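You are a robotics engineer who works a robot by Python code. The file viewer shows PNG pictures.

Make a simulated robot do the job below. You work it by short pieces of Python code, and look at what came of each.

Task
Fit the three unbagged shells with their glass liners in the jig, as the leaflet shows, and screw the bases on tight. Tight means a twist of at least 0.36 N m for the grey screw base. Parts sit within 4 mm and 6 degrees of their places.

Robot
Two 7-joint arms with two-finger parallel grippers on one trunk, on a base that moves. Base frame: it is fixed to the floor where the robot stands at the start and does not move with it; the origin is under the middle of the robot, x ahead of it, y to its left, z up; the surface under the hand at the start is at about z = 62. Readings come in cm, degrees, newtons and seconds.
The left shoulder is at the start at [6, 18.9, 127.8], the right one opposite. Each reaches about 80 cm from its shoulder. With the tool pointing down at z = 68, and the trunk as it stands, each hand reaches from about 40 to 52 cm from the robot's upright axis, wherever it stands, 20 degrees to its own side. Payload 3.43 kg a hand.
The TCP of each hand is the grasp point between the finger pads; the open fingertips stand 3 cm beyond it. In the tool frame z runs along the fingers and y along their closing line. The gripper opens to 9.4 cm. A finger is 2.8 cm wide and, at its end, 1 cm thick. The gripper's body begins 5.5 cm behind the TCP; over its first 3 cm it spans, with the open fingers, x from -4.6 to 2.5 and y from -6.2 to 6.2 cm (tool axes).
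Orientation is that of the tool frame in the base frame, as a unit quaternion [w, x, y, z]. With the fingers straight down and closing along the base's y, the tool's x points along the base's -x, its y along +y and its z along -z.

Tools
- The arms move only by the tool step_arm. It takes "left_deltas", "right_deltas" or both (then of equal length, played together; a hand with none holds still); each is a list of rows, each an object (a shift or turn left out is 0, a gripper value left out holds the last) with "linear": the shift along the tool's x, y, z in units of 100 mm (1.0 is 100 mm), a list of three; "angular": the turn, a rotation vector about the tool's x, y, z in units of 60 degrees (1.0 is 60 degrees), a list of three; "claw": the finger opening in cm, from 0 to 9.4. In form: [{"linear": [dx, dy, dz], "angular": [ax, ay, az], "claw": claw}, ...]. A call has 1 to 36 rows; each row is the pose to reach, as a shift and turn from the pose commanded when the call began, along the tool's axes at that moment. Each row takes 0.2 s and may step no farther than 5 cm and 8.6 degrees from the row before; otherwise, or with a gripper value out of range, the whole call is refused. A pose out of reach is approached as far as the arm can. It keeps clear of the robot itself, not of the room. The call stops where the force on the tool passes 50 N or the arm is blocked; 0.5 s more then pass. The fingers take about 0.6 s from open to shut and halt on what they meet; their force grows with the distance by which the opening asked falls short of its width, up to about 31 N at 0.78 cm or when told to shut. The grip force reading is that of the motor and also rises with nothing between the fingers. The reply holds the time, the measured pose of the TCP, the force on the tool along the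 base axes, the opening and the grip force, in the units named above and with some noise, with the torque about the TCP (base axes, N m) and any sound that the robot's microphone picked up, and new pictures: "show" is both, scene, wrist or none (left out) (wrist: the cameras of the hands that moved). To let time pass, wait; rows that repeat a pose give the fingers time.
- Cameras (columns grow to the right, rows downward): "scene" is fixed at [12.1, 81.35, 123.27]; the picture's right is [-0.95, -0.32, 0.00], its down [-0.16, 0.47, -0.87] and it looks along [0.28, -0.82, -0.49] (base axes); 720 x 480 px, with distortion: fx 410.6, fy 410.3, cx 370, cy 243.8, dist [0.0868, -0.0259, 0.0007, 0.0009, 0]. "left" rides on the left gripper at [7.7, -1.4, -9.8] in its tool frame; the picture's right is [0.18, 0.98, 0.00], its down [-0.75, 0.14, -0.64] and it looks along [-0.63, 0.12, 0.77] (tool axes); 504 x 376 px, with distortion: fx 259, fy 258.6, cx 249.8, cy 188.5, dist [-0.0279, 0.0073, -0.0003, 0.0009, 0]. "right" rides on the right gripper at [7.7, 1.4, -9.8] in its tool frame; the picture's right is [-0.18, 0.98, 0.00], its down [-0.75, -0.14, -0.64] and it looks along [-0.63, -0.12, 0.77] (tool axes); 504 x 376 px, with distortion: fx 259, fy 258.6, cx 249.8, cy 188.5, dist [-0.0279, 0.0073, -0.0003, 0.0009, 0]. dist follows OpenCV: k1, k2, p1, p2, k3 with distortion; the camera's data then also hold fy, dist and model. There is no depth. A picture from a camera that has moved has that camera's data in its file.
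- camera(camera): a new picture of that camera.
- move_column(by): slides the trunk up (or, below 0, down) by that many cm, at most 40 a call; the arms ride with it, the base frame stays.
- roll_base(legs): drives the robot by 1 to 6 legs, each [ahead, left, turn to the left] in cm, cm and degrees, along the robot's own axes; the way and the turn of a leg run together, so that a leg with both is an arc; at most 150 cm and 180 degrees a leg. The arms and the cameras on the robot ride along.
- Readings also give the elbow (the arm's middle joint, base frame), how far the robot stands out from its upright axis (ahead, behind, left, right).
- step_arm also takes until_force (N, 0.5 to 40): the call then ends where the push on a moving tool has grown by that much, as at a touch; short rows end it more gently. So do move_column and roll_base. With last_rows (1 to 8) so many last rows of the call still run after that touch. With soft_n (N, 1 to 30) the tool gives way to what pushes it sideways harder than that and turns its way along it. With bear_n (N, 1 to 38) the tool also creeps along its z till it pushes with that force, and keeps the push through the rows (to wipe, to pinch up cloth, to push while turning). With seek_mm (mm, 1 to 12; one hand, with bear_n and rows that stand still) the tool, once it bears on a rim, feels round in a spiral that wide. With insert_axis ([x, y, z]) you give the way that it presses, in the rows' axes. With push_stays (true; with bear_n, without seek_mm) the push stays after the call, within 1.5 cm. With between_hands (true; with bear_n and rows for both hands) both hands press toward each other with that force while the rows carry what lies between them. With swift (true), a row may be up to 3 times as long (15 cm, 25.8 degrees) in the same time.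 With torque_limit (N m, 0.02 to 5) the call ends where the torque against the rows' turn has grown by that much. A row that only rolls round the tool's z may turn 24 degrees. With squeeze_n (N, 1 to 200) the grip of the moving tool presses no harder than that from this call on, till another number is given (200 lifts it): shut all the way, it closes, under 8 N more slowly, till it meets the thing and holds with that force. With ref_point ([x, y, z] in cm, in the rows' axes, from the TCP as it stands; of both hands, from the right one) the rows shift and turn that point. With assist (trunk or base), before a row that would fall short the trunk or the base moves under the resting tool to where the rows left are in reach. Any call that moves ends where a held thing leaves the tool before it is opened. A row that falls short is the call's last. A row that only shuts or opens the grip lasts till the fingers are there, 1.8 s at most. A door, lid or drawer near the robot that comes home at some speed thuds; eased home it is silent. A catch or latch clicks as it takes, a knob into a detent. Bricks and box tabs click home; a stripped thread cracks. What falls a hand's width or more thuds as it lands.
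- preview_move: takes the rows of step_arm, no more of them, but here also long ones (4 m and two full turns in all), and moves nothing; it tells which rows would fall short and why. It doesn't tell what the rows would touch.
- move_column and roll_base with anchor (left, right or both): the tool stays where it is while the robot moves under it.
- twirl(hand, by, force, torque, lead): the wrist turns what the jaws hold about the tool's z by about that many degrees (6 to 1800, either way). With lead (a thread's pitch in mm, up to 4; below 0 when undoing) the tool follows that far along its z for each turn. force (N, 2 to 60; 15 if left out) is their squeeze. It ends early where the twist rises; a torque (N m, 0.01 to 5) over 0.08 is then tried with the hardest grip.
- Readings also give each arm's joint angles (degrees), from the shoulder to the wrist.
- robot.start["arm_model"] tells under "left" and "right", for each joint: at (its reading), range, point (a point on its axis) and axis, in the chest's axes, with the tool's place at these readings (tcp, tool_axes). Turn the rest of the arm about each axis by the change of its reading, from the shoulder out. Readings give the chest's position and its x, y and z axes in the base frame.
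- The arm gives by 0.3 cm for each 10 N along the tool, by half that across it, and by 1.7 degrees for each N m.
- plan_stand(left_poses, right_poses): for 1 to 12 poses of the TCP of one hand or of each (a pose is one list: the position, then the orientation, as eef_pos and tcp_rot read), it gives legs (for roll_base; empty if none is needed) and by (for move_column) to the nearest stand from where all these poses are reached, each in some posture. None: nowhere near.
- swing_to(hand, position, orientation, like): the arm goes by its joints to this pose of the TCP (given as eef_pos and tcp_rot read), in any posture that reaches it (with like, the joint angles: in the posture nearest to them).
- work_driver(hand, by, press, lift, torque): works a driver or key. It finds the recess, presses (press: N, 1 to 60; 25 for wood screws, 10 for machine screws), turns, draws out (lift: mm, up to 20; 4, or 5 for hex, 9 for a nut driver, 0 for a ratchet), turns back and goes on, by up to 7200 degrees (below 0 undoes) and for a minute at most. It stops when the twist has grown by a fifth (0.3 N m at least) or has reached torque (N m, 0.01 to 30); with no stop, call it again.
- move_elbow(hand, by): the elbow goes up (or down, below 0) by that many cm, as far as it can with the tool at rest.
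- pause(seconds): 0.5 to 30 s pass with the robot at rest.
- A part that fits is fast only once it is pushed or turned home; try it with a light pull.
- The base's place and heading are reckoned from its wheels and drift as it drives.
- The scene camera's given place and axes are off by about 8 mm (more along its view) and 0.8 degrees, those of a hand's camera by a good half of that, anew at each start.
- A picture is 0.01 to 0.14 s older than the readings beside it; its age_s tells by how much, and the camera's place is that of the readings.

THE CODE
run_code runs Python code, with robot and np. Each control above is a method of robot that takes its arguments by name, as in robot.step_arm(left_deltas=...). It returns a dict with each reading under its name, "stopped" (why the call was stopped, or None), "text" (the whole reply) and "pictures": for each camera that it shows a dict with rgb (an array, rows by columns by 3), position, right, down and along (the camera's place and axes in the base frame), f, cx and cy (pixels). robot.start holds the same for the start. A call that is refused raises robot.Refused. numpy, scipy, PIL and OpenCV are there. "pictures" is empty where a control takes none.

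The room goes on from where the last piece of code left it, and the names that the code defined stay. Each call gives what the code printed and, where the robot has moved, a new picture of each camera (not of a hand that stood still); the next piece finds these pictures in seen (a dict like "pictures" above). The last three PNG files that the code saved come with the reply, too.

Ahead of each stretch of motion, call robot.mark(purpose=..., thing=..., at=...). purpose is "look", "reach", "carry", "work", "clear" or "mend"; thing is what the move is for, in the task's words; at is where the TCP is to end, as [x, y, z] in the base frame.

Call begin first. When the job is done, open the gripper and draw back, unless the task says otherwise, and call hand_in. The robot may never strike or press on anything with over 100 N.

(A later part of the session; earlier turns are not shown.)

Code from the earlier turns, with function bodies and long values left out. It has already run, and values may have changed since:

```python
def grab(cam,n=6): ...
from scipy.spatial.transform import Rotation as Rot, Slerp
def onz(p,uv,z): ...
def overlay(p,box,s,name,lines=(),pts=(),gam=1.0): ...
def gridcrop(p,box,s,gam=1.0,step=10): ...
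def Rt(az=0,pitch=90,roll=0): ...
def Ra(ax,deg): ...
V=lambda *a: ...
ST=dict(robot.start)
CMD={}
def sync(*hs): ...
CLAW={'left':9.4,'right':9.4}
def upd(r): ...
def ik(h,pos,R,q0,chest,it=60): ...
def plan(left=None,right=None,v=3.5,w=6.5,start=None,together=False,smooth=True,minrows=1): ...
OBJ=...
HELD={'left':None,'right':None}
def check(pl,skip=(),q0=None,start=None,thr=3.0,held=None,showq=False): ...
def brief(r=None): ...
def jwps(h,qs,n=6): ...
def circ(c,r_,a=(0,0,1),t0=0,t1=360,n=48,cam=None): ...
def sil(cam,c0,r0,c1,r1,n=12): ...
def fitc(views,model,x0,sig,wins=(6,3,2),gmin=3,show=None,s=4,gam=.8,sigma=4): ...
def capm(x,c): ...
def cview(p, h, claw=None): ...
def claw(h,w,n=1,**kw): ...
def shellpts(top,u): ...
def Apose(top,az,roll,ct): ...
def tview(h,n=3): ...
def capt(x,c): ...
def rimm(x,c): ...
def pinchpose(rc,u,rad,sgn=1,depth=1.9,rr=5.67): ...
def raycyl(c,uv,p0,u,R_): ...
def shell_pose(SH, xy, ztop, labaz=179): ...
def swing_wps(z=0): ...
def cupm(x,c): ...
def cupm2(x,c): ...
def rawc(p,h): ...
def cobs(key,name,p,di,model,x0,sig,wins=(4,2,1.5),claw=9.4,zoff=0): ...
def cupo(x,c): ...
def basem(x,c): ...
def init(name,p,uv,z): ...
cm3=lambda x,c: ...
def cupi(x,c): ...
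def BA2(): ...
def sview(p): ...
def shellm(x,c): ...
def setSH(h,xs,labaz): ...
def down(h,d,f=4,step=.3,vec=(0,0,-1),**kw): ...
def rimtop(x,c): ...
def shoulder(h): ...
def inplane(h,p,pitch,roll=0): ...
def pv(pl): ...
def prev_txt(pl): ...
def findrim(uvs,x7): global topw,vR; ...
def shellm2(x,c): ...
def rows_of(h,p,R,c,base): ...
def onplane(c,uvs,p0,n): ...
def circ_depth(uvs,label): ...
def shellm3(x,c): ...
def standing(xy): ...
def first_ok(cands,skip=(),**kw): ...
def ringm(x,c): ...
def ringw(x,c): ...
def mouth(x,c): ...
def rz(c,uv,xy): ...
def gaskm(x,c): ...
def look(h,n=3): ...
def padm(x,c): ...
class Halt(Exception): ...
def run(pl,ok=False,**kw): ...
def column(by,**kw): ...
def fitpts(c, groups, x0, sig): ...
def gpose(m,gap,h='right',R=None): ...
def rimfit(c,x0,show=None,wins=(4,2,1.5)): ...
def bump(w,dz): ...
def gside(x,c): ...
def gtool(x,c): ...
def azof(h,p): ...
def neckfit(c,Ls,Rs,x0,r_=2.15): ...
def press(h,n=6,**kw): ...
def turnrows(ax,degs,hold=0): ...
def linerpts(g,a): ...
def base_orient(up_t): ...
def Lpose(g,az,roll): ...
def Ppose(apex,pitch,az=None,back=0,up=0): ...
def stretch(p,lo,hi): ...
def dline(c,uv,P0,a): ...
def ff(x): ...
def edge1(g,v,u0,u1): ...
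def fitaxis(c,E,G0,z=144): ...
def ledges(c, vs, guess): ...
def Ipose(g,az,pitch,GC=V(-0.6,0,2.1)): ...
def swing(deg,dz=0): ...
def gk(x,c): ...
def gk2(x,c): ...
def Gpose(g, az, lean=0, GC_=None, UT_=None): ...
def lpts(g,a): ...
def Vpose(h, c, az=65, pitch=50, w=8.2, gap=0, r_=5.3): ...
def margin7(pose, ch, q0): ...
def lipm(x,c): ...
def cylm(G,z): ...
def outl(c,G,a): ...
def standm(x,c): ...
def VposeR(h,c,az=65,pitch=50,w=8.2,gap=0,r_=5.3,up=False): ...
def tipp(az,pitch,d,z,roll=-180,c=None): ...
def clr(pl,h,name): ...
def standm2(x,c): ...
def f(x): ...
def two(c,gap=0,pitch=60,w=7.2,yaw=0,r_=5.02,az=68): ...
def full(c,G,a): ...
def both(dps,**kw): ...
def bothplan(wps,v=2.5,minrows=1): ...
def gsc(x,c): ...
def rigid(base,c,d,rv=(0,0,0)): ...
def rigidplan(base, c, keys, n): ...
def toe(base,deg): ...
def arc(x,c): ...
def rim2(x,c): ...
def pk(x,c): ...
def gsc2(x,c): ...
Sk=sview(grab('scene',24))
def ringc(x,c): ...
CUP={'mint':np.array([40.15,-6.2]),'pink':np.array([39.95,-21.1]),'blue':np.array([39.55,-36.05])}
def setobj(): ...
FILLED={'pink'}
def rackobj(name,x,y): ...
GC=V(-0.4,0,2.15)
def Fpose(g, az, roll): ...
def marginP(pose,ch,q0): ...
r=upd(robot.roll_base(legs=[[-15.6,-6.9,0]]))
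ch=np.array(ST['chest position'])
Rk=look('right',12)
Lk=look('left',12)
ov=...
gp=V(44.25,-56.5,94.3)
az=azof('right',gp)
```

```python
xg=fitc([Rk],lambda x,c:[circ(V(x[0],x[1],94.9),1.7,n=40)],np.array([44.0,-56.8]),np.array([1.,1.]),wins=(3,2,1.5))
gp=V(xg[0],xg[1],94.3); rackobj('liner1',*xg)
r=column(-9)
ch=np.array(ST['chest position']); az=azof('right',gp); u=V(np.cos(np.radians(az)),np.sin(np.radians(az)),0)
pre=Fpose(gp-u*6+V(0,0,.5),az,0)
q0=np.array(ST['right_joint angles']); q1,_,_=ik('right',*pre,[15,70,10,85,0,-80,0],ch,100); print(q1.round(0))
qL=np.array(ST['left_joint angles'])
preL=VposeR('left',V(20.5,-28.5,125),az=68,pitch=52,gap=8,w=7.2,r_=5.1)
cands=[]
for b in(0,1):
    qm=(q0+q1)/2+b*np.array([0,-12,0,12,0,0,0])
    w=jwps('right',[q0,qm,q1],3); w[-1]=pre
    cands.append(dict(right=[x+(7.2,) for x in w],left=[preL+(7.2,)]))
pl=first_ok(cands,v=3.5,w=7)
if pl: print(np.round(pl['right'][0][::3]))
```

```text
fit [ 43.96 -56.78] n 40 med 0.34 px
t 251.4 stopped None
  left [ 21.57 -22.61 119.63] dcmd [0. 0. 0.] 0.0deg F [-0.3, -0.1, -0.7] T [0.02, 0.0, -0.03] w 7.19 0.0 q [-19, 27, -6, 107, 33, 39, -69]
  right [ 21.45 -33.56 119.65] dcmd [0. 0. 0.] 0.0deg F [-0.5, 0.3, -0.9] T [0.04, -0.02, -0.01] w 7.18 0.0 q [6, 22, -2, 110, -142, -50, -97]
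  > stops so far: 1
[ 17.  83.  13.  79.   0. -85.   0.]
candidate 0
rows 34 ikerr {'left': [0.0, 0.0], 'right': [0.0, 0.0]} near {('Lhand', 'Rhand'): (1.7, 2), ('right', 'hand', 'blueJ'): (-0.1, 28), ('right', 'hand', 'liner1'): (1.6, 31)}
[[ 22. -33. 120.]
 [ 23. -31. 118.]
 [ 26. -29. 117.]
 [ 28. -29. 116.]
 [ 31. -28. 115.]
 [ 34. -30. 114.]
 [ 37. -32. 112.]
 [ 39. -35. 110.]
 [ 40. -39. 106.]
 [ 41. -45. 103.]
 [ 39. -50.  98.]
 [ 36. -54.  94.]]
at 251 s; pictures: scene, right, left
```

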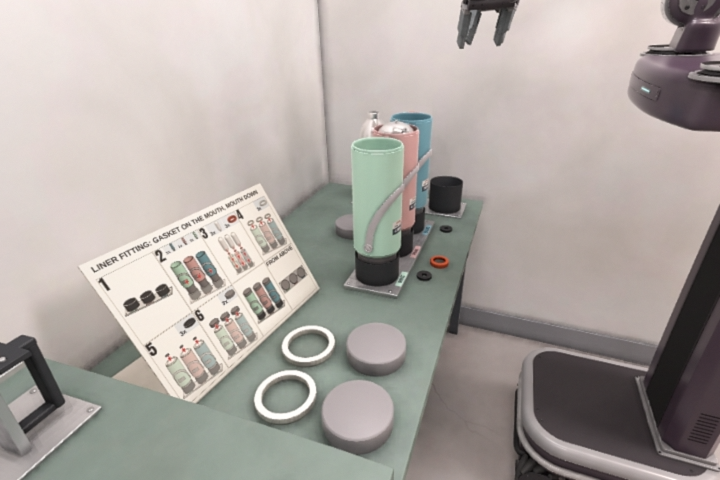

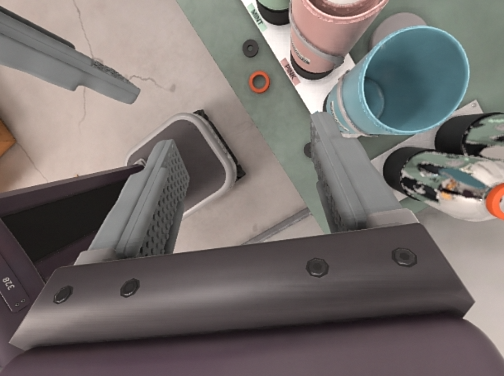

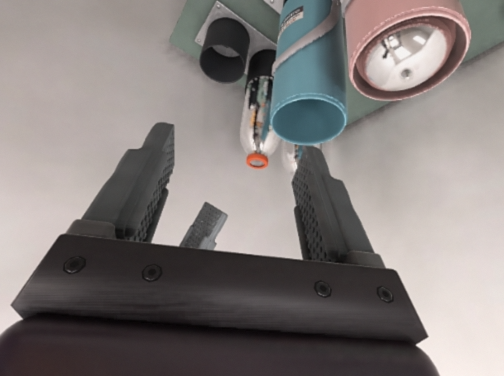

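```python
def reshape(w,P0,via):
    # keep the turns of w, lay its places along a smooth line through via
    K=np.array([P0]+list(via)+[w[-1][0]],float); L=np.r_[0,np.cumsum(np.linalg.norm(np.diff(K,axis=0),axis=1))]; L/=L[-1]
    t=np.arange(1,len(w)+1)/len(w); return [(np.array([np.interp(s,L,K[:,j]) for j in range(3)]),x[1]) for s,x in zip(t,w)]
cands=[]
for via in([V(27,-43,110),V(31,-51,100)],[V(29,-41,112),V(32,-51,102)],[V(25,-45,110),V(30,-52,100)]):
    w=jwps('right',[q0,q1],6); w[-1]=pre; w=reshape(w,CMD['right'][0],via)
    cands.append(dict(right=[x+(7.2,) for x in w],left=[preL+(7.2,)]))
pl=first_ok(cands,v=3.5,w=7.5)
if pl:
    print(clr(pl,'right','blueJ')[::3],clr(pl,'right','liner1')[::3])
    if min(clr(pl,'right','blueJ'))>2 and min(clr(pl,'right','liner1'))>1.5:
        r=run(pl)
        Rk=look('right',12)
        xg2=fitc([Rk],gside,gp.copy(),V(.3,.3,.15),wins=(5,3,1.5),show='/tmp/a.png'); print(gp)
```

```text
candidate 0
rows 32 ikerr {'left': [0.0, 0.0], 'right': [0.0, 0.0]} near {}
[19.4, 16.6, 14.1, 11.7, 9.7, 8.2, 7.1, 6.3, 5.7, 6.2, 6.4] [33.3, 29.8, 26.5, 23.4, 20.4, 16.6, 15.4, 13.3, 9.0, 5.6, 3.7]
t 258.7 stopped None
  left [ 18.19 -14.52 126.51] dcmd [ 0.12 -0.04  0.03] 0.3deg F [-0.4, -0.1, 0.1] T [-0.03, -0.01, -0.06] w 7.19 0.0 q [-4, 10, -5, 120, 49, 47, -96]
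  right [ 36.11 -54.59  94.33] dcmd [-0.04 -0.14 -0.07] 0.3deg F [0.0, 0.9, -0.2] T [-0.01, -0.01, -0.02] w 7.18 0.0 q [16, 84, 11, 80, 0, -85, 0]
  > left joints allow a turn about the tool's z of: [70.0, -260.0]
  > right joints allow a turn about the tool's z of: [170.0, -170.0]
  > stops so far: 1
fit [ 43.83 -57.17  94.21] n 49 med 0.22 px
[ 43.96 -56.78  94.3 ]
at 259 s; pictures: scene, right, left, a.png
```

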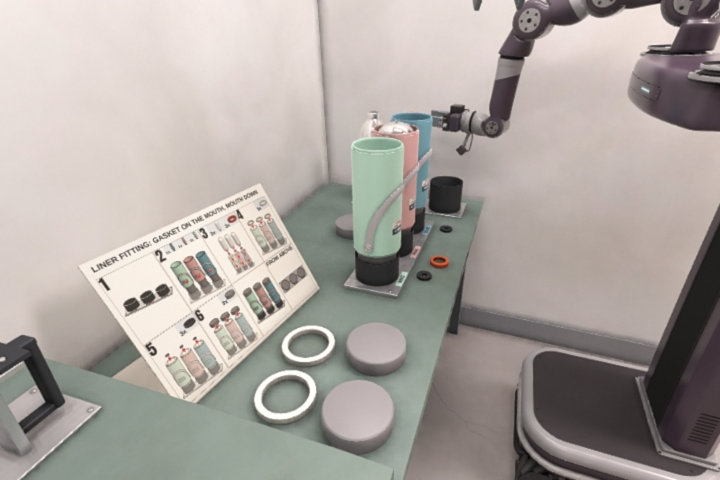

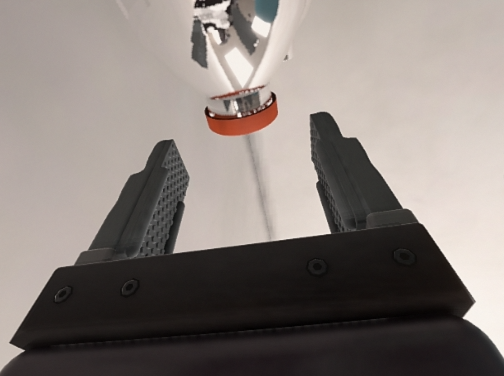

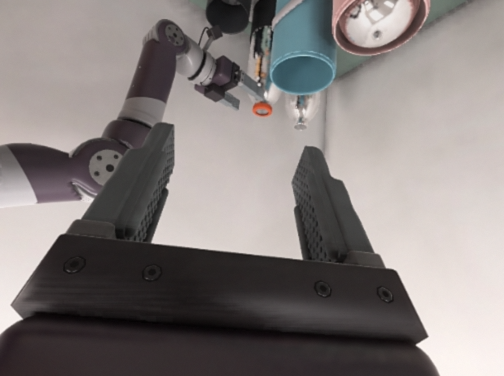

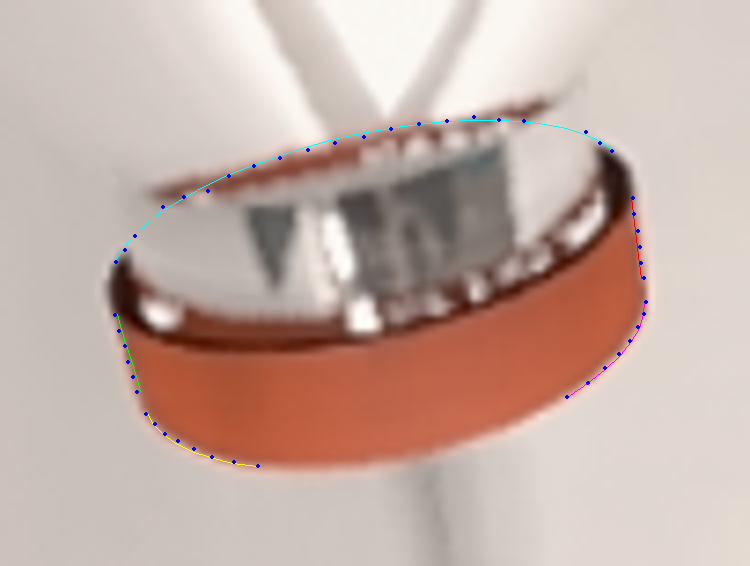

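```python
def gside2(x,c):
    t=x[:3]+V(0,0,.6); b=x[:3]-V(0,0,.6)
    return sil(c,t-V(0,0,.2),2.53,b+V(0,0,.2),2.53,6)+[circ(b,2.53,cam=c,t0=-60,t1=60,n=24),circ(t,2.51,cam=c,t0=-75,t1=75,n=24)]
xg2=fitc([Rk],gside2,V(44.05,-57.2,94.3),V(.15,.3,.1),wins=(3,2,1.5),show='/tmp/a.png')
T=Fpose(xg2,az,0)
pl=plan(right=[(T[0]-u*2.5,T[1],6.6),T+(6.2,)],v=1.6,w=3); r=run(pl)
Tq=tview('right',8)
xt=fitc([Tq],lambda x,c:[circ(V(*x)+V(.6,0,0),2.53,V(1,0,0),-55,55,24,cam=c),circ(V(*x)-V(.6,0,0),2.51,V(1,0,0),-70,70,24,cam=c)],GC.copy(),V(.15,.3,.15),wins=(4,2,1.5),show='/tmp/b.png')
```

```text
fit [ 43.97 -57.24  94.27] n 58 med 0.16 px
t 260.3 stopped None
  left [ 18.19 -14.53 126.51] dcmd [ 0.   -0.01  0.  ] 0.0deg F [-0.5, 0.7, -0.3] T [0.01, -0.01, 0.0] w 7.19 0.0 q [-4, 10, -5, 120, 49, 47, -96]
  right [ 42.01 -56.62  94.07] dcmd [0.11 0.01 0.2 ] 0.2deg F [-0.2, -0.9, 0.2] T [0.01, 0.01, -0.01] w 6.27 0.0 q [16, 92, 4, 65, 0, -72, 0]
  > right joints allow a turn about the tool's z of: [170.0, -170.0]
  > stops so far: 1
fit [-0.55 -0.03  2.36] n 42 med 0.30 px
at 260 s; pictures: scene, right, a.png, b.png
```

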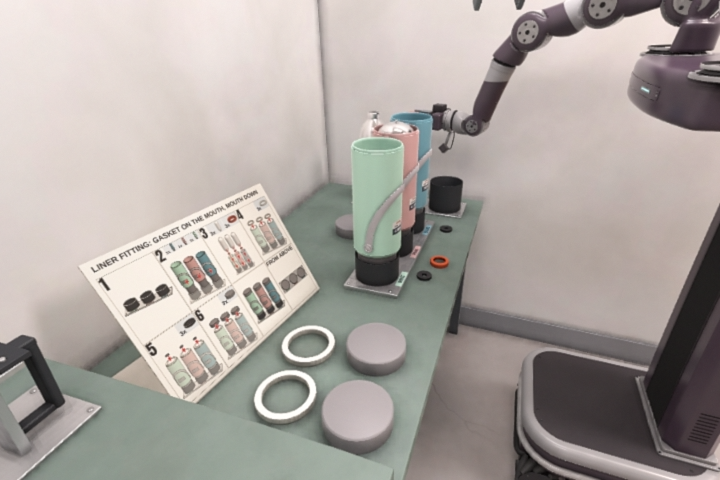

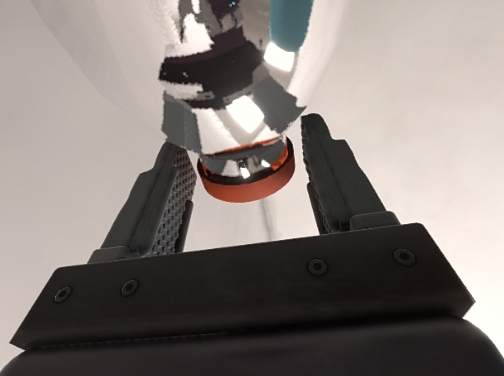

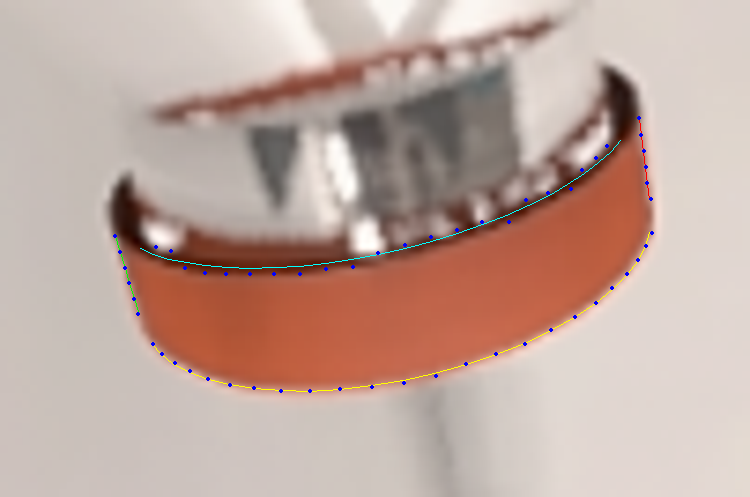

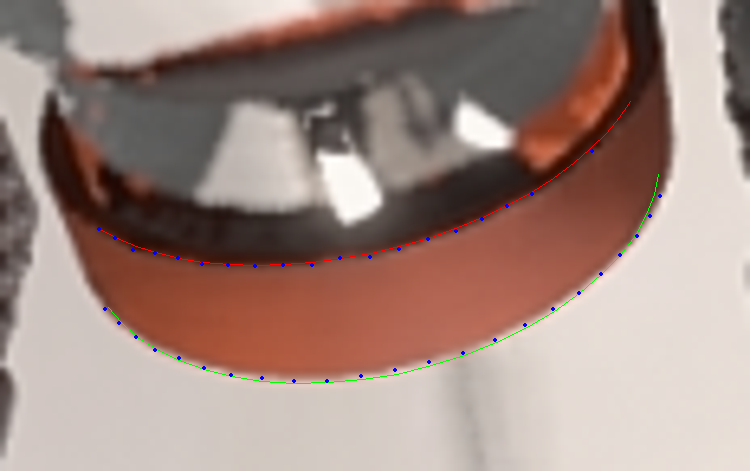

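```python
r=claw('right',0,n=2)
if 4.85<ST['right_width']<5.12:
    GC=V(-0.4,0,2.12); UT=V(1,0,0)
    def lpts(g,a):
        prof=[(3.2,3.0),(6,4.2),(8.5,5.15),(12,5.15),(15.5,5.15),(19,5.15),(22.5,5.15),(25.5,5.15),(30.8,.6)]
        return np.array([np.r_[g+a*h,r_] for h,r_ in prof])
    HELD['right']=lpts(GC,UT); OBJ['rack1']=[(xg2[0],xg2[1],5.7,62,72.6)]; OBJ.pop('liner1')
    Pr,Rr=CMD['right']; g0=Pr+Rr@GC
    up=[(Pr+V(0,0,5),Rr),(Pr+V(0,0,10.8),Rr)]
    w=up+[Fpose(g0+V(-4,.8,12.2),az,0),Fpose((30,-51,106.5),-14,0),Fpose((23,-40,104),-12,0)]
    pl=plan(right=w,v=2.6,w=4); check(pl,skip=('rack1',)); t=prev_txt(pl); print(t[:200]); print(np.round(pl['right'][0][:9]-Pr,2))
    if 'every row' in t:
        robot.mark(purpose='carry',thing='second glass liner (turn it mouth-down and stand it on its gasket)',at=[21.3,-28.0,63.6])
        r=run(pl)
        Sk=sview(grab('scene',16)); Pr,Rr=CMD['right']; G1=Pr+Rr@GC
        overlay(stretch(Sk,90,245),(420,90,520,230),7,'/tmp/a.png',outl(Sk,G1,Rr@UT)+[circ(G1,2.5)])
        Lk=look('left',12); overlay(Lk,(100,0,400,200),4,'/tmp/b.png',outl(Lk,G1,Rr@UT)+[circ(G1,2.5)])
```

```text
t 261.3 stopped None
  left [ 18.19 -14.52 126.51] dcmd [0. 0. 0.] 0.0deg F [0.0, -0.9, -0.6] T [-0.01, 0.01, -0.03] w 7.19 0.0 q [-4, 10, -5, 120, 49, 47, -96]
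  right [ 41.96 -56.59  94.07] dcmd [-0.05  0.03  0.  ] 0.1deg F [0.7, -0.1, 0.9] T [-0.02, -0.04, -0.02] w 5.02 30.9 q [16, 92, 4, 65, 0, -72, 0]
  > left_mean force: [-0.05, -0.1, -0.1]
  > right_mean force: [0.33, 0.52, 0.78]
  > right joints allow a turn about the tool's z of: [170.0, -170.0]
  > stops so far: 1
rows 17 ikerr {'right': [0.0, 0.0]} near {('right', 'held', 'liner2'): (2.8, 0), ('right', 'held', 'rack0'): (2.1, 0), ('right', 'held', 'table'): (1.9, 0)}
every row is in reach
[[ 0.    0.    0.85]
 [ 0.    0.    3.2 ]
 [ 0.    0.    5.8 ]
 [ 0.    0.    8.74]
 [-0.    0.   10.84]
 [-2.09  0.37 11.92]
 [-4.81  1.04 12.2 ]
 [-7.24  1.95 12.18]
 [-9.66  3.13 12.15]]
t 265.3 stopped None
  left [ 18.15 -14.36 126.49] dcmd [-0.04  0.16 -0.02] 0.3deg F [0.8, -0.1, 1.3] T [0.0, 0.01, 0.0] w 7.19 0.1 q [-3, 10, -4, 119, 49, 47, -96]
  right [ 20.92 -39.42 103.2 ] dcmd [-0.01  0.14 -0.4 ] 0.2deg F [0.7, 0.2, -0.7] T [0.02, -0.01, -0.03] w 5.02 30.8 q [-9, 58, 33, 116, 23, -115, 10]
  > right joints allow a turn about the tool's z of: [160.0, -180.0]
  > heard: pop
  > stops so far: 1
at 265 s; pictures: scene, right, a.png, b.png
```

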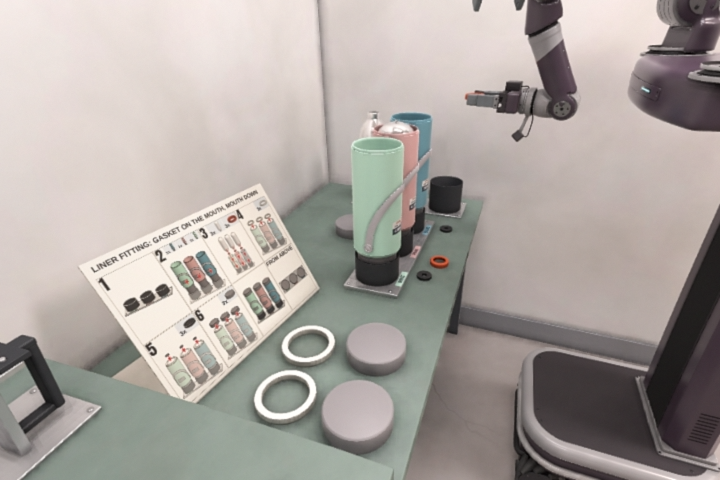

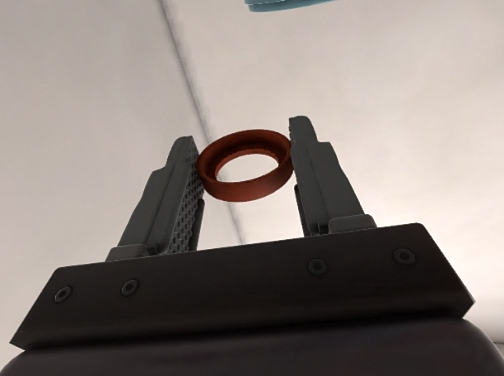

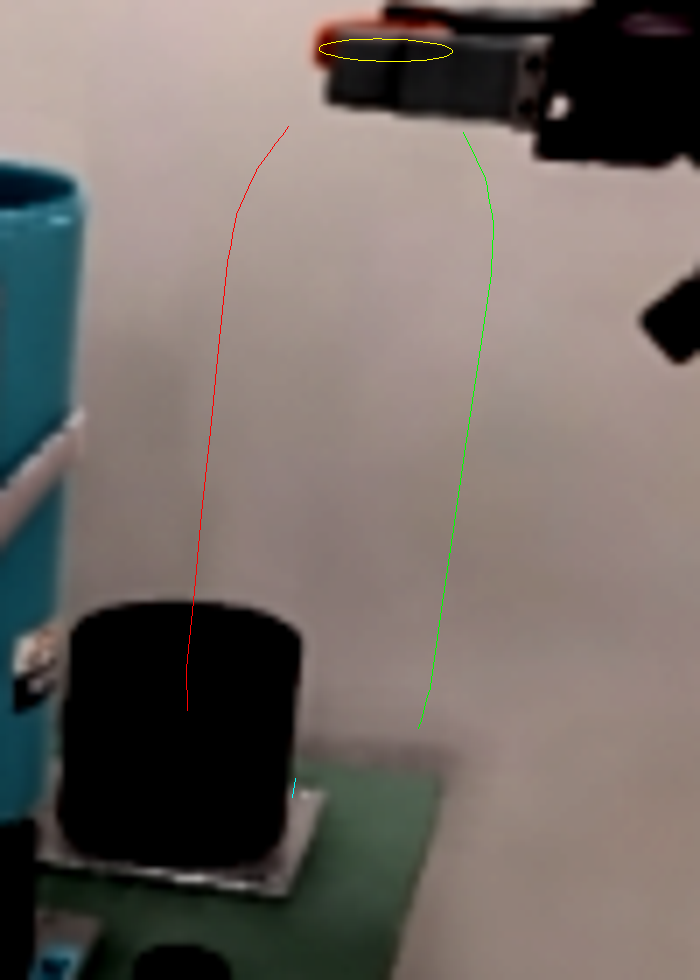

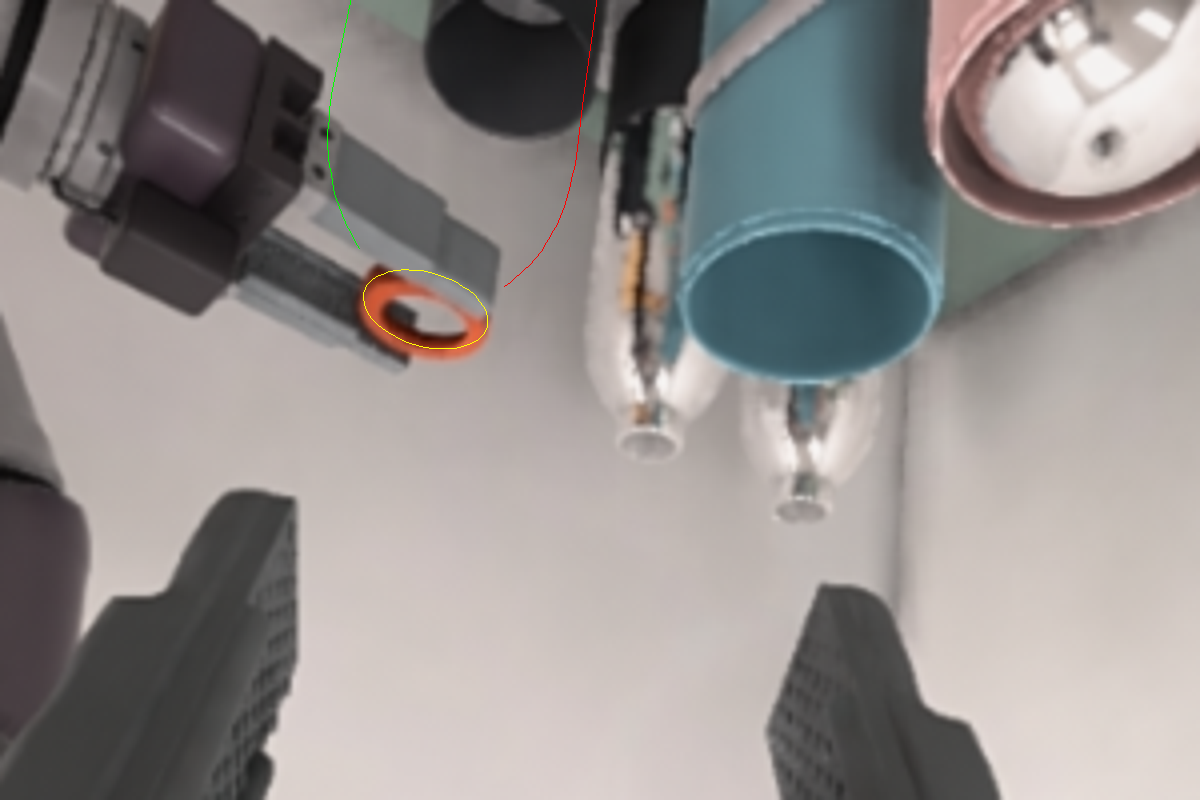

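```python
HELD['right']=None; rackobj('liner1',*xg2[:2])
Tq=tview('right',12)
def gfree(x,c):
    a=V(1,x[3],x[4]); a/=np.linalg.norm(a); C=V(*x[:3])
    return [circ(C+a*.6,2.52,a,-55,55,24,cam=c),circ(C-a*.6,2.5,a,-65,65,24,cam=c),circ(C+a*.6,2.52,a,115,245,24,cam=c)]
xt=fitc([Tq],gfree,np.array([-.45,0,2.2,0,0]),np.array([.3,.2,.4,.05,.05]),wins=(4,2,1.5),show='/tmp/b.png')
Lk=look('left',16)
def mouth(x,c): return [circ(V(x[0],x[1],94.55),2.1,cam=c,t0=100,t1=260,n=24),circ(V(x[0],x[1],94.55),1.65,cam=c,t0=-80,t1=80,n=24)]
print(onz(Lk,(262.3,110.8),94.55),onz(Lk,(300.8,127.3),94.55))
overlay(Lk,(245,90,320,140),14,'/tmp/a.png',[circ(V(43.97,-57.24,94.55),2.1),circ(V(57.3,-57.3,94.55),2.1)],gam=1.3)
gridcrop(seen['left'],(245,90,320,140),14,step=5).save('/tmp/c.png') if 'left' in seen else None
```

```text
fit [-0.22  0.    2.03  0.    0.03] n 60 med 0.10 px
[ 43.91 -56.61  94.55] [ 57.49 -56.98  94.55]
at 265 s; pictures: b.png, a.png, c.png
```

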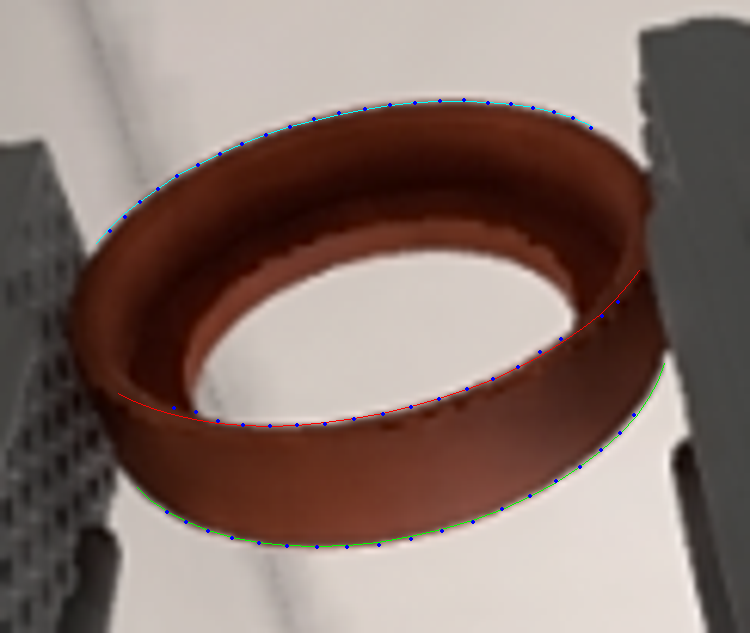

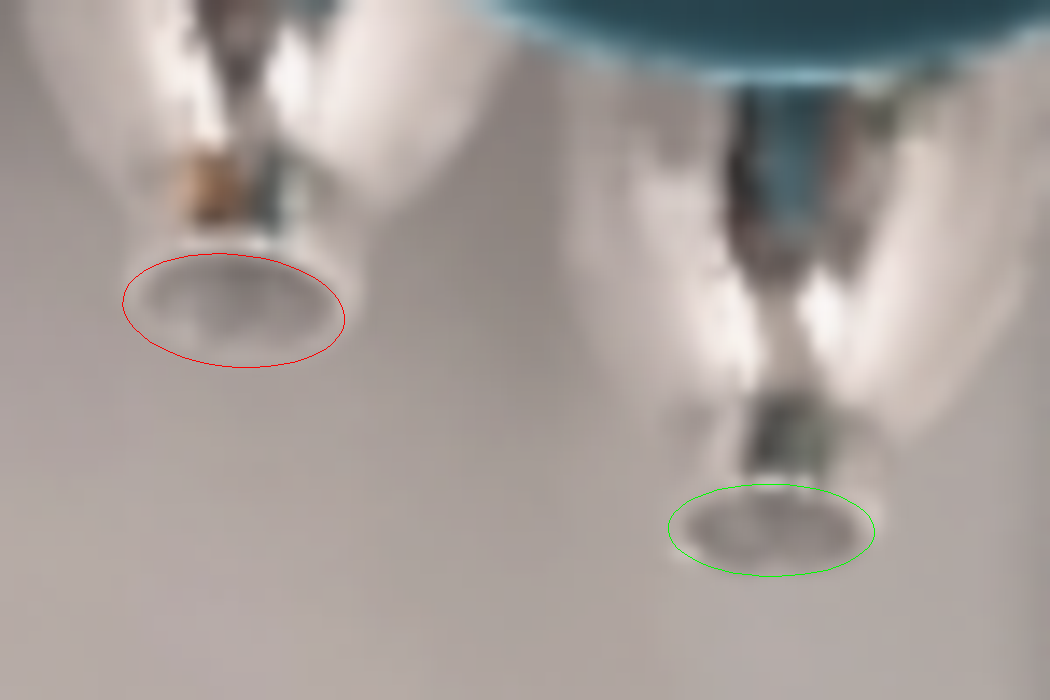

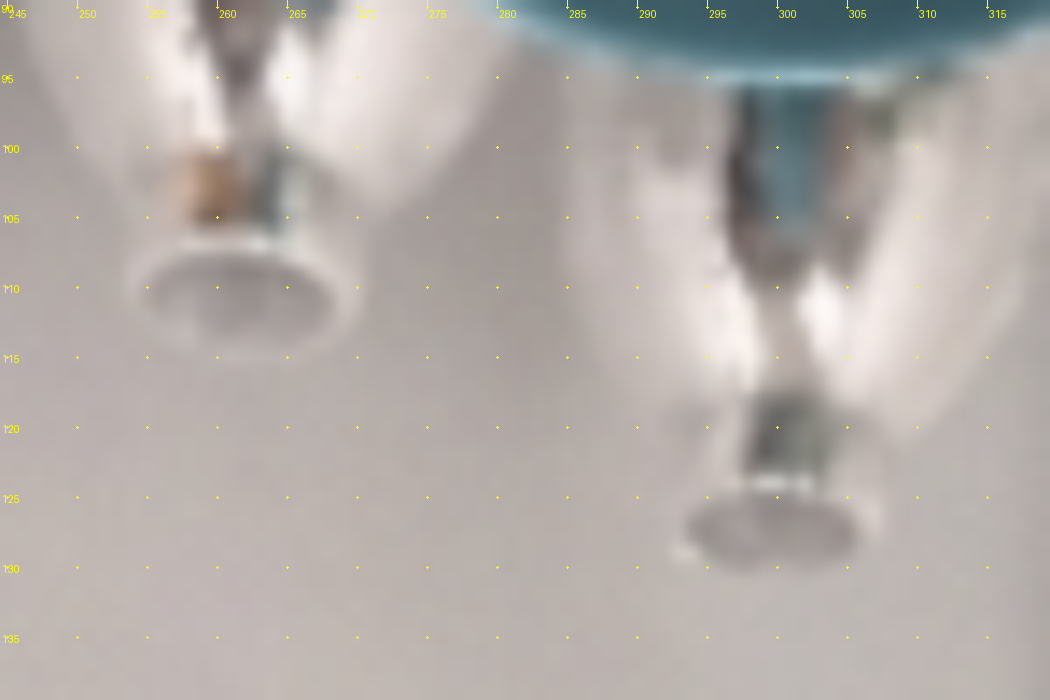

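```python
GC=V(-0.22,0,2.03); UT=V(1,0,0.03); UT/=np.linalg.norm(UT)
Tg=(V(41.96,-56.60,94.07),Rt(az,0,0))
pre=(Tg[0]+V(0,0,2.0),Tg[1])
pl=plan(right=[(V(30,-51,101),Rt(-15,0,0)),(pre[0]+V(-3,.8,.6),pre[1]),pre],v=3.2,w=4); check(pl); t=prev_txt(pl); print(t[:200])
if 'every row' in t:
    robot.mark(purpose='mend',thing='red gasket (snap it on the second liner again)',at=[41.96,-56.6,94.07])
    r=run(pl)
    Rk=look('right',16); Lk=look('left',12)
    M=Tg[0]+Tg[1]@GC; print(M)
    M=V(M[0],M[1],94.55)
    overlay(Rk,(180,90,320,215),8,'/tmp/a.png',[circ(M,2.1,t0=-100,t1=100,cam=Rk),circ(M-V(0,0,1.9),2.1,t0=-100,t1=100,cam=Rk)]+sil(Rk,M,2.1,M-V(0,0,1.9),2.1),gam=.9)
```

```text
rows 11 ikerr {'right': [0.0, 0.0]} near {('right', 'hand', 'liner1'): (-0.4, 10)}
every row is in reach
t 267.9 stopped None
  left [ 17.98 -14.51 126.47] dcmd [-0.21  0.01 -0.04] 0.3deg F [0.1, -0.1, -0.1] T [0.0, 0.04, -0.03] w 7.19 0.0 q [-3, 10, -4, 119, 49, 47, -96]
  right [ 41.84 -56.66  96.22] dcmd [-0.12 -0.06  0.15] 0.4deg F [-0.6, -0.6, -1.0] T [0.02, -0.01, 0.01] w 5.02 31.0 q [16, 82, 16, 62, 0, -71, 0]
  > right joints allow a turn about the tool's z of: [170.0, -170.0]
  > stops so far: 1
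[ 43.91 -57.18  94.29]
at 268 s; pictures: scene, right, a.png
```

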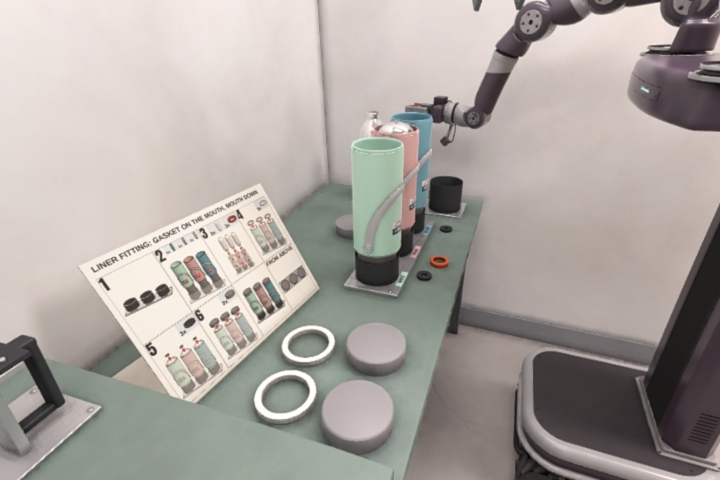

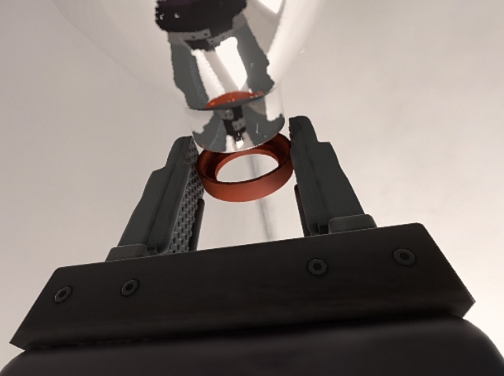

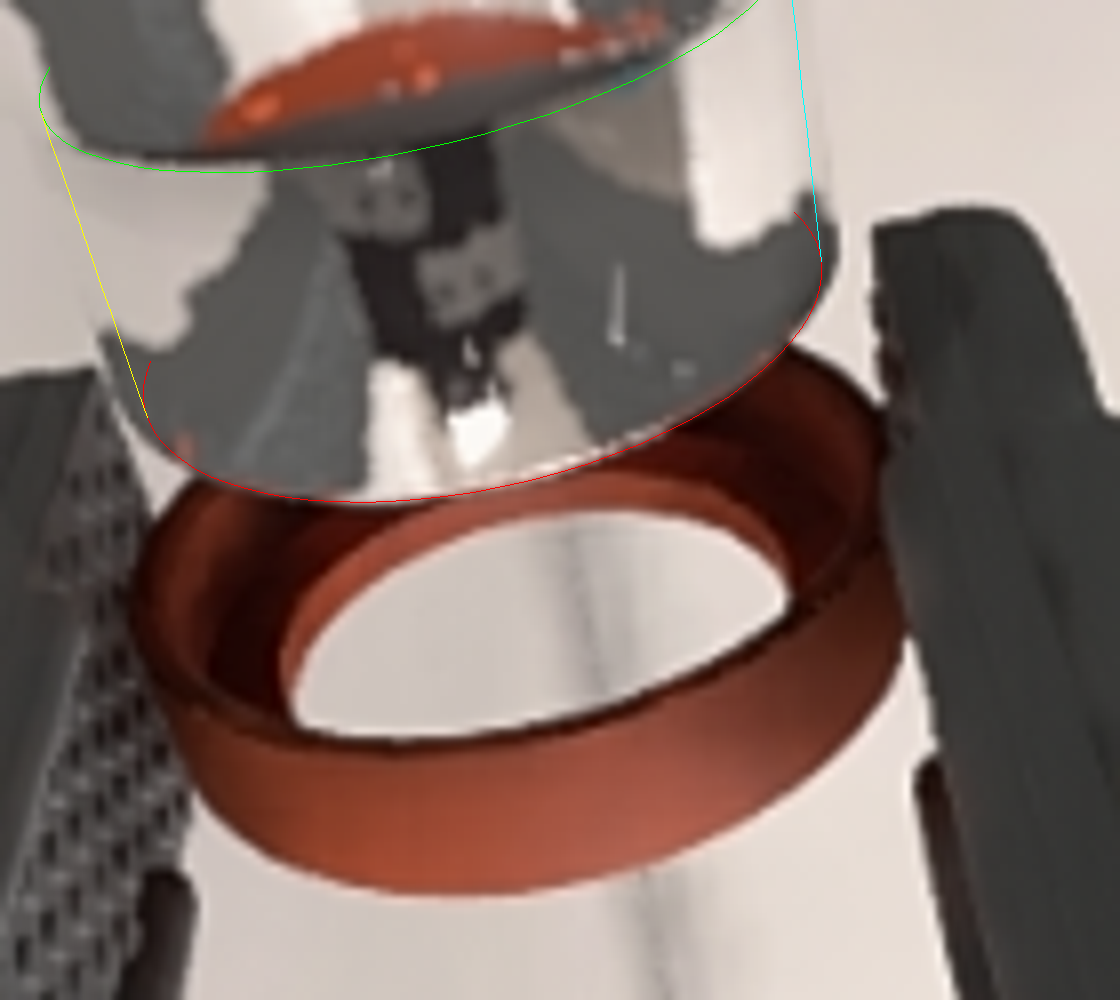

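```python
Pr,Rr=CMD['right']; d=V(.11,.06,0)
P_=[Pr+d*.6+V(0,0,-.25),Pr+d+V(0,0,-.6)]+[Pr+d+V(0,0,-.6-.2*i) for i in range(1,11)]
r=run({'right':(np.array(P_),np.array([Rr]*len(P_)),np.zeros(len(P_)))},until_force=5)
Rk=look('right',8); gridcrop(Rk,(180,90,320,215),7,gam=.8).save('/tmp/a.png')
```

```text
t 271.1 stopped stopped in row 12 (right hand): the force on the tool changed by as much as was asked; the commanded pose now lies on the row's line, as far along as the tool got
  left [ 18.   -14.49 126.46] dcmd [-0.19  0.03 -0.05] 0.3deg F [-0.1, 0.4, 0.4] T [-0.01, 0.0, -0.01] w 7.19 0.1 q [-3, 10, -4, 119, 49, 47, -96]
  right [ 42.15 -56.77  94.02] dcmd [ 0.2  -0.17  0.4 ] 0.5deg F [-0.1, 0.9, 0.7] T [0.18, -0.14, 0.04] w 5.02 31.4 q [16, 88, 15, 57, -1, -70, 0]
  > right joints allow a turn about the tool's z of: [170.0, -170.0]
  > heard: snap
  > stops so far: 1
  > stopped in row 12 (right hand): the force on the tool changed by as much as was asked; the commanded pose now lies on the row's line, as far along as the tool got
at 271 s; pictures: scene, right, a.png
```

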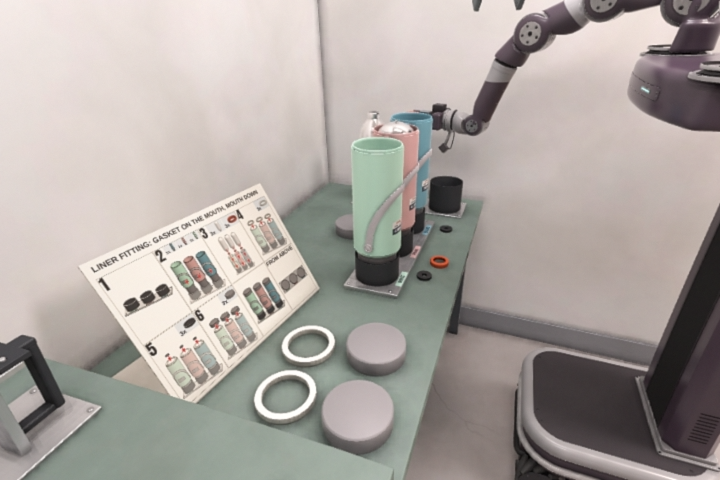

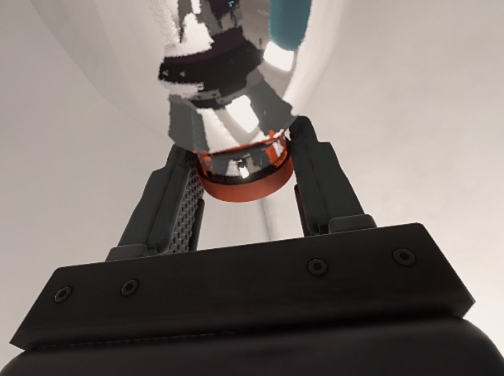

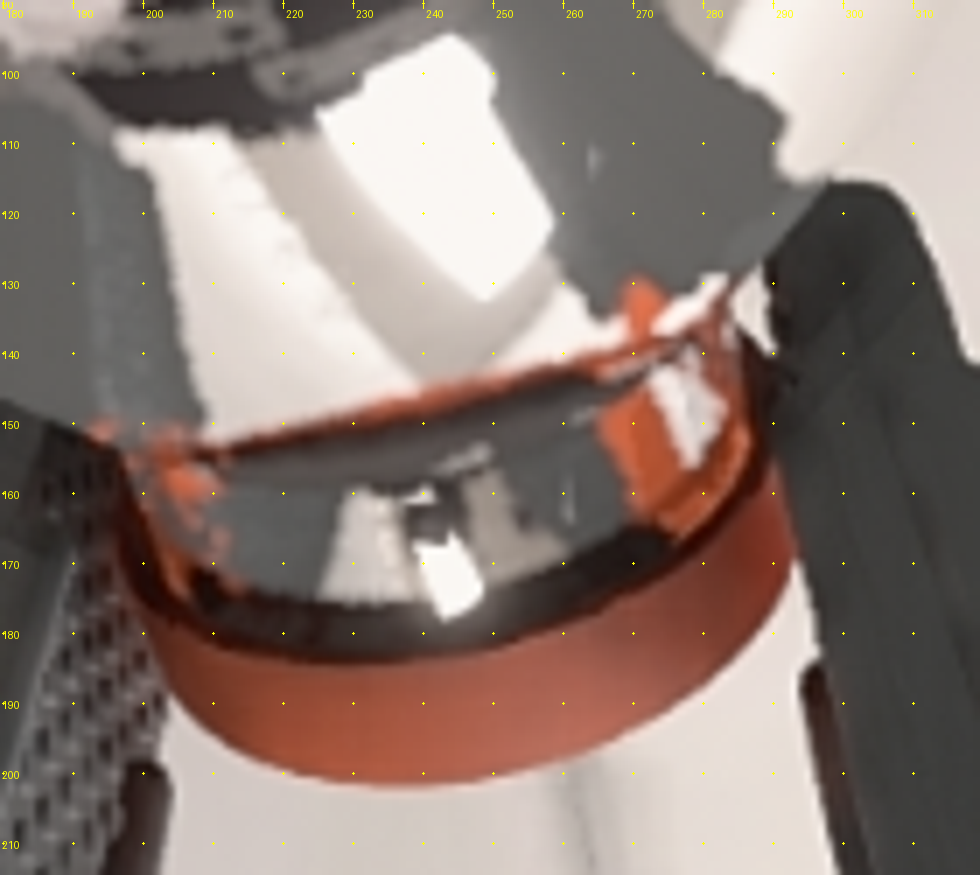

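```python
robot.mark(purpose='carry',thing='second glass liner (turn it mouth-down and stand it on its gasket)',at=[21.3,-28.0,63.6])
Pr,Rr=CMD['right']
zs=[.02,.06,.12,.19,.27,.37,.49,.6,.67,.7,.7,.7]
P_=[Pr+V(.1,.25,0)*min(1,(i+1)/3)+V(0,0,z) for i,z in enumerate(zs)]
r=run({'right':(np.array(P_),np.array([Rr]*len(P_)),np.zeros(len(P_)))})
```

```text
t 273.6 stopped None
  left [ 18.02 -14.55 126.46] dcmd [-0.17 -0.03 -0.05] 0.3deg F [-0.4, 0.5, -0.2] T [-0.01, 0.02, 0.0] w 7.19 0.2 q [-3, 10, -4, 119, 49, 47, -96]
  right [ 42.17 -56.46  94.48] dcmd [-0.08  0.06 -0.24] 0.5deg F [0.0, -0.5, -4.7] T [0.04, 0.11, 0.02] w 5.02 31.5 q [16, 86, 15, 59, 0, -70, 0]
  > left_mean force: [0.12, 0.06, -0.09]
  > right_mean force: [0.45, -0.14, -4.51]
  > right joints allow a turn about the tool's z of: [170.0, -170.0]
  > stops so far: 1
at 274 s; pictures: scene, right
```

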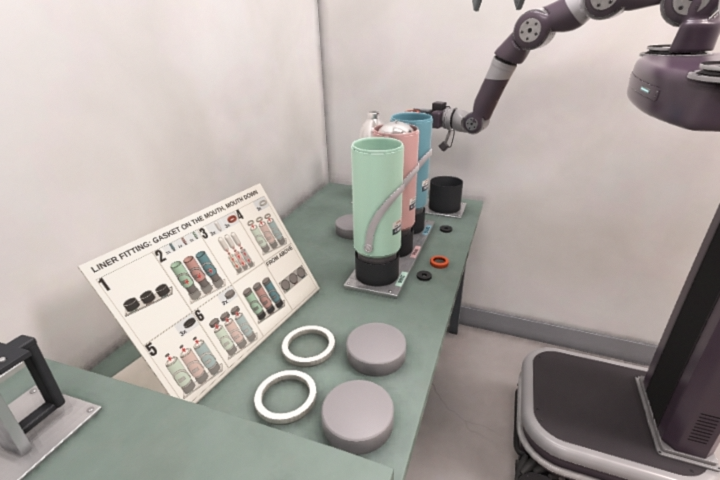

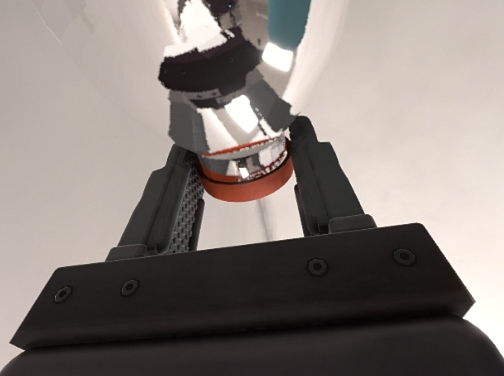

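```python
def Fpose(g,az,roll):
    R=Rt(az,0,0); v_=R@UT; R=Rot.from_rotvec(np.cross(v_,V(0,0,-1))).as_matrix()@R   # liner plumb at roll 0
    R=Rot.from_rotvec(V(np.cos(np.radians(az)),np.sin(np.radians(az)),0)*np.radians(roll)).as_matrix()@R
    return (np.array(g,float)-R@GC,R)
def soft(keys,rows,win=7):
    # keys: rows of parameters; rows: rows for each leg; smoothed with a Hann window
    K=np.array(keys,float); X=[K[0]]
    for i,n in enumerate(rows): X+=[K[i]+(K[i+1]-K[i])*(j+1)/n for j in range(n)]
    X=np.array([X[0]]*(win-1)+X+[X[-1]]*(win-1)); k=np.hanning(win+2)[1:-1]; k/=k.sum()
    return np.stack([np.convolve(X[:,j],k,'valid') for j in range(X.shape[1])],1)[1:]
def Fplan(X,h='right'):
    Pn=[Fpose(x[:3],x[3],x[4]) for x in X]
    return {h:(np.array([p for p,R in Pn]),np.array([R for p,R in Pn]),np.full(len(X),CLAW[h]))}
def blend0(pl,X0,h='right',n=None):
    # take out the small start mismatch between the measured pose and the path
    p0,R0=Fpose(X0[:3],X0[3],X0[4]); dp=CMD[h][0]-p0; rv=Rot.from_matrix(CMD[h][1]@R0.T).as_rotvec(); P_,R_,c=pl[h]; N=len(P_)
    s=1-np.clip((np.arange(1,N+1)-(n or 0))/(N-(n or 0)),0,1); s=s*s*(3-2*s)
    return {h:(P_+dp*s[:,None],np.array([Rot.from_rotvec(rv*k).as_matrix()@R for k,R in zip(s,R_)]),c)}
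HELD['right']=lpts(GC,UT); OBJ.pop('liner1')
Pr,Rr=CMD['right']; g0=Pr+Rr@GC; print(g0,Rr@UT)
K=[[*g0,az,0],[*(g0+V(0,0,11)),az,0],[*(g0+V(0,0,11.2)),az,0],[30,-50.5,106,-14,0],[24,-37.5,103,-12,0]]
X=soft(K,[8,1,7,7],7); pl=blend0(Fplan(X),K[0],n=12)
P_=np.vstack([Pr,Pr,pl['right'][0]]); print('max 2nd diff',np.abs(np.diff(P_,2,axis=0)).max(0).round(2))
print(np.round(X[6:17,:3]-g0,2))
check(pl,skip=('rack1',),showq=6); t=prev_txt(pl); print(t[:200])
```

```text
[ 44.12 -57.03  94.69] [ 0.02 -0.01 -1.  ]
max 2nd diff [0.51 0.46 0.34]
[[ -0.     0.     5.5 ]
 [ -0.     0.     6.88]
 [ -0.     0.     8.21]
 [ -0.07   0.03   9.39]
 [ -0.4    0.19  10.29]
 [ -1.16   0.54  10.86]
 [ -2.42   1.12  11.14]
 [ -4.11   1.9   11.22]
 [ -6.05   2.8   11.25]
 [ -8.07   3.73  11.26]
 [-10.04   4.7   11.26]]
right 0 [ 42. -56.  95.] [ 17.  87.  15.  58.  -0. -69.  -0.] 0.0 0.0
right 6 [ 42. -56. 100.] [ 17.  75.  18.  68.  -0. -70.  -0.] 0.0 0.0
right 12 [ 40. -55. 106.] [ 17.  61.  22.  82.  -1. -74.  -0.] 0.0 0.0
right 18 [ 29. -49. 106.] [ 13.  49.  35. 103.   1. -96.   0.] 0.0 0.0
right 24 [ 23. -39. 103.] [  -8.   49.   45.  105.   22. -106.    7.] 0.0 0.0
right 28 [ 22. -37. 103.] [ -14.   48.   48.  103.   27. -105.    9.] 0.0 0.0
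rows 29 ikerr {'right': [0.0, 0.0]} near {('right', 'held', 'liner2'): (2.2, 5), ('right', 'held', 'rack0'): (1.8, 18), ('right', 'held', 'table'): (1.3, 0), ('right', 'held', 'blueJ'): (1.9, 23)}
every row is in reach
at 274 s; pictures: scene
```

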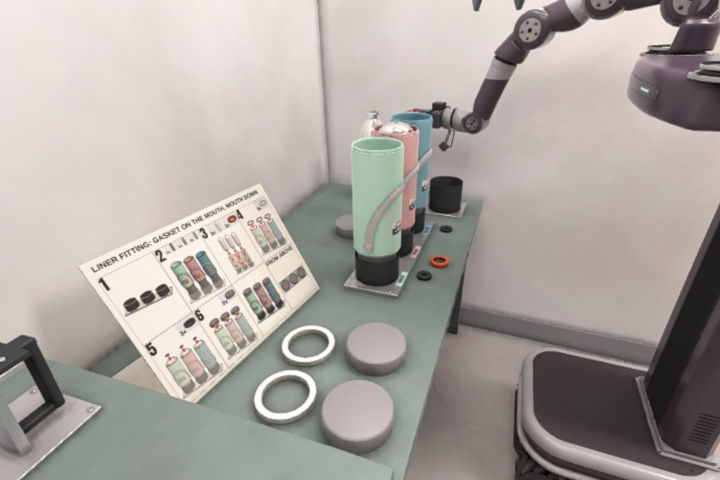

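```python
r=run(pl)
Sk=sview(grab('scene',16)); Pr,Rr=CMD['right']; G1=Pr+Rr@GC
overlay(stretch(Sk,60,245),(420,90,520,230),7,'/tmp/a.png',outl(Sk,G1,Rr@UT)+[circ(G1,2.5)])
Lk=look('left',12); overlay(Lk,(100,0,400,200),4,'/tmp/b.png',outl(Lk,G1,Rr@UT)+[circ(G1,2.5)])
```

```text
t 279.8 stopped None
  left [ 18.09 -14.39 126.48] dcmd [-0.1   0.13 -0.03] 0.3deg F [0.2, 0.5, -0.3] T [0.02, 0.02, -0.03] w 7.19 0.0 q [-3, 10, -4, 120, 49, 47, -96]
  right [ 22.07 -37.02 103.01] dcmd [0.06 0.06 0.17] 0.5deg F [-0.7, -0.3, -4.1] T [0.05, 0.06, -0.04] w 5.02 31.1 q [-16, 51, 44, 106, 28, -107, 10]
  > right joints allow a turn about the tool's z of: [160.0, -180.0]
  > stops so far: 1
at 280 s; pictures: scene, right, a.png, b.png
```

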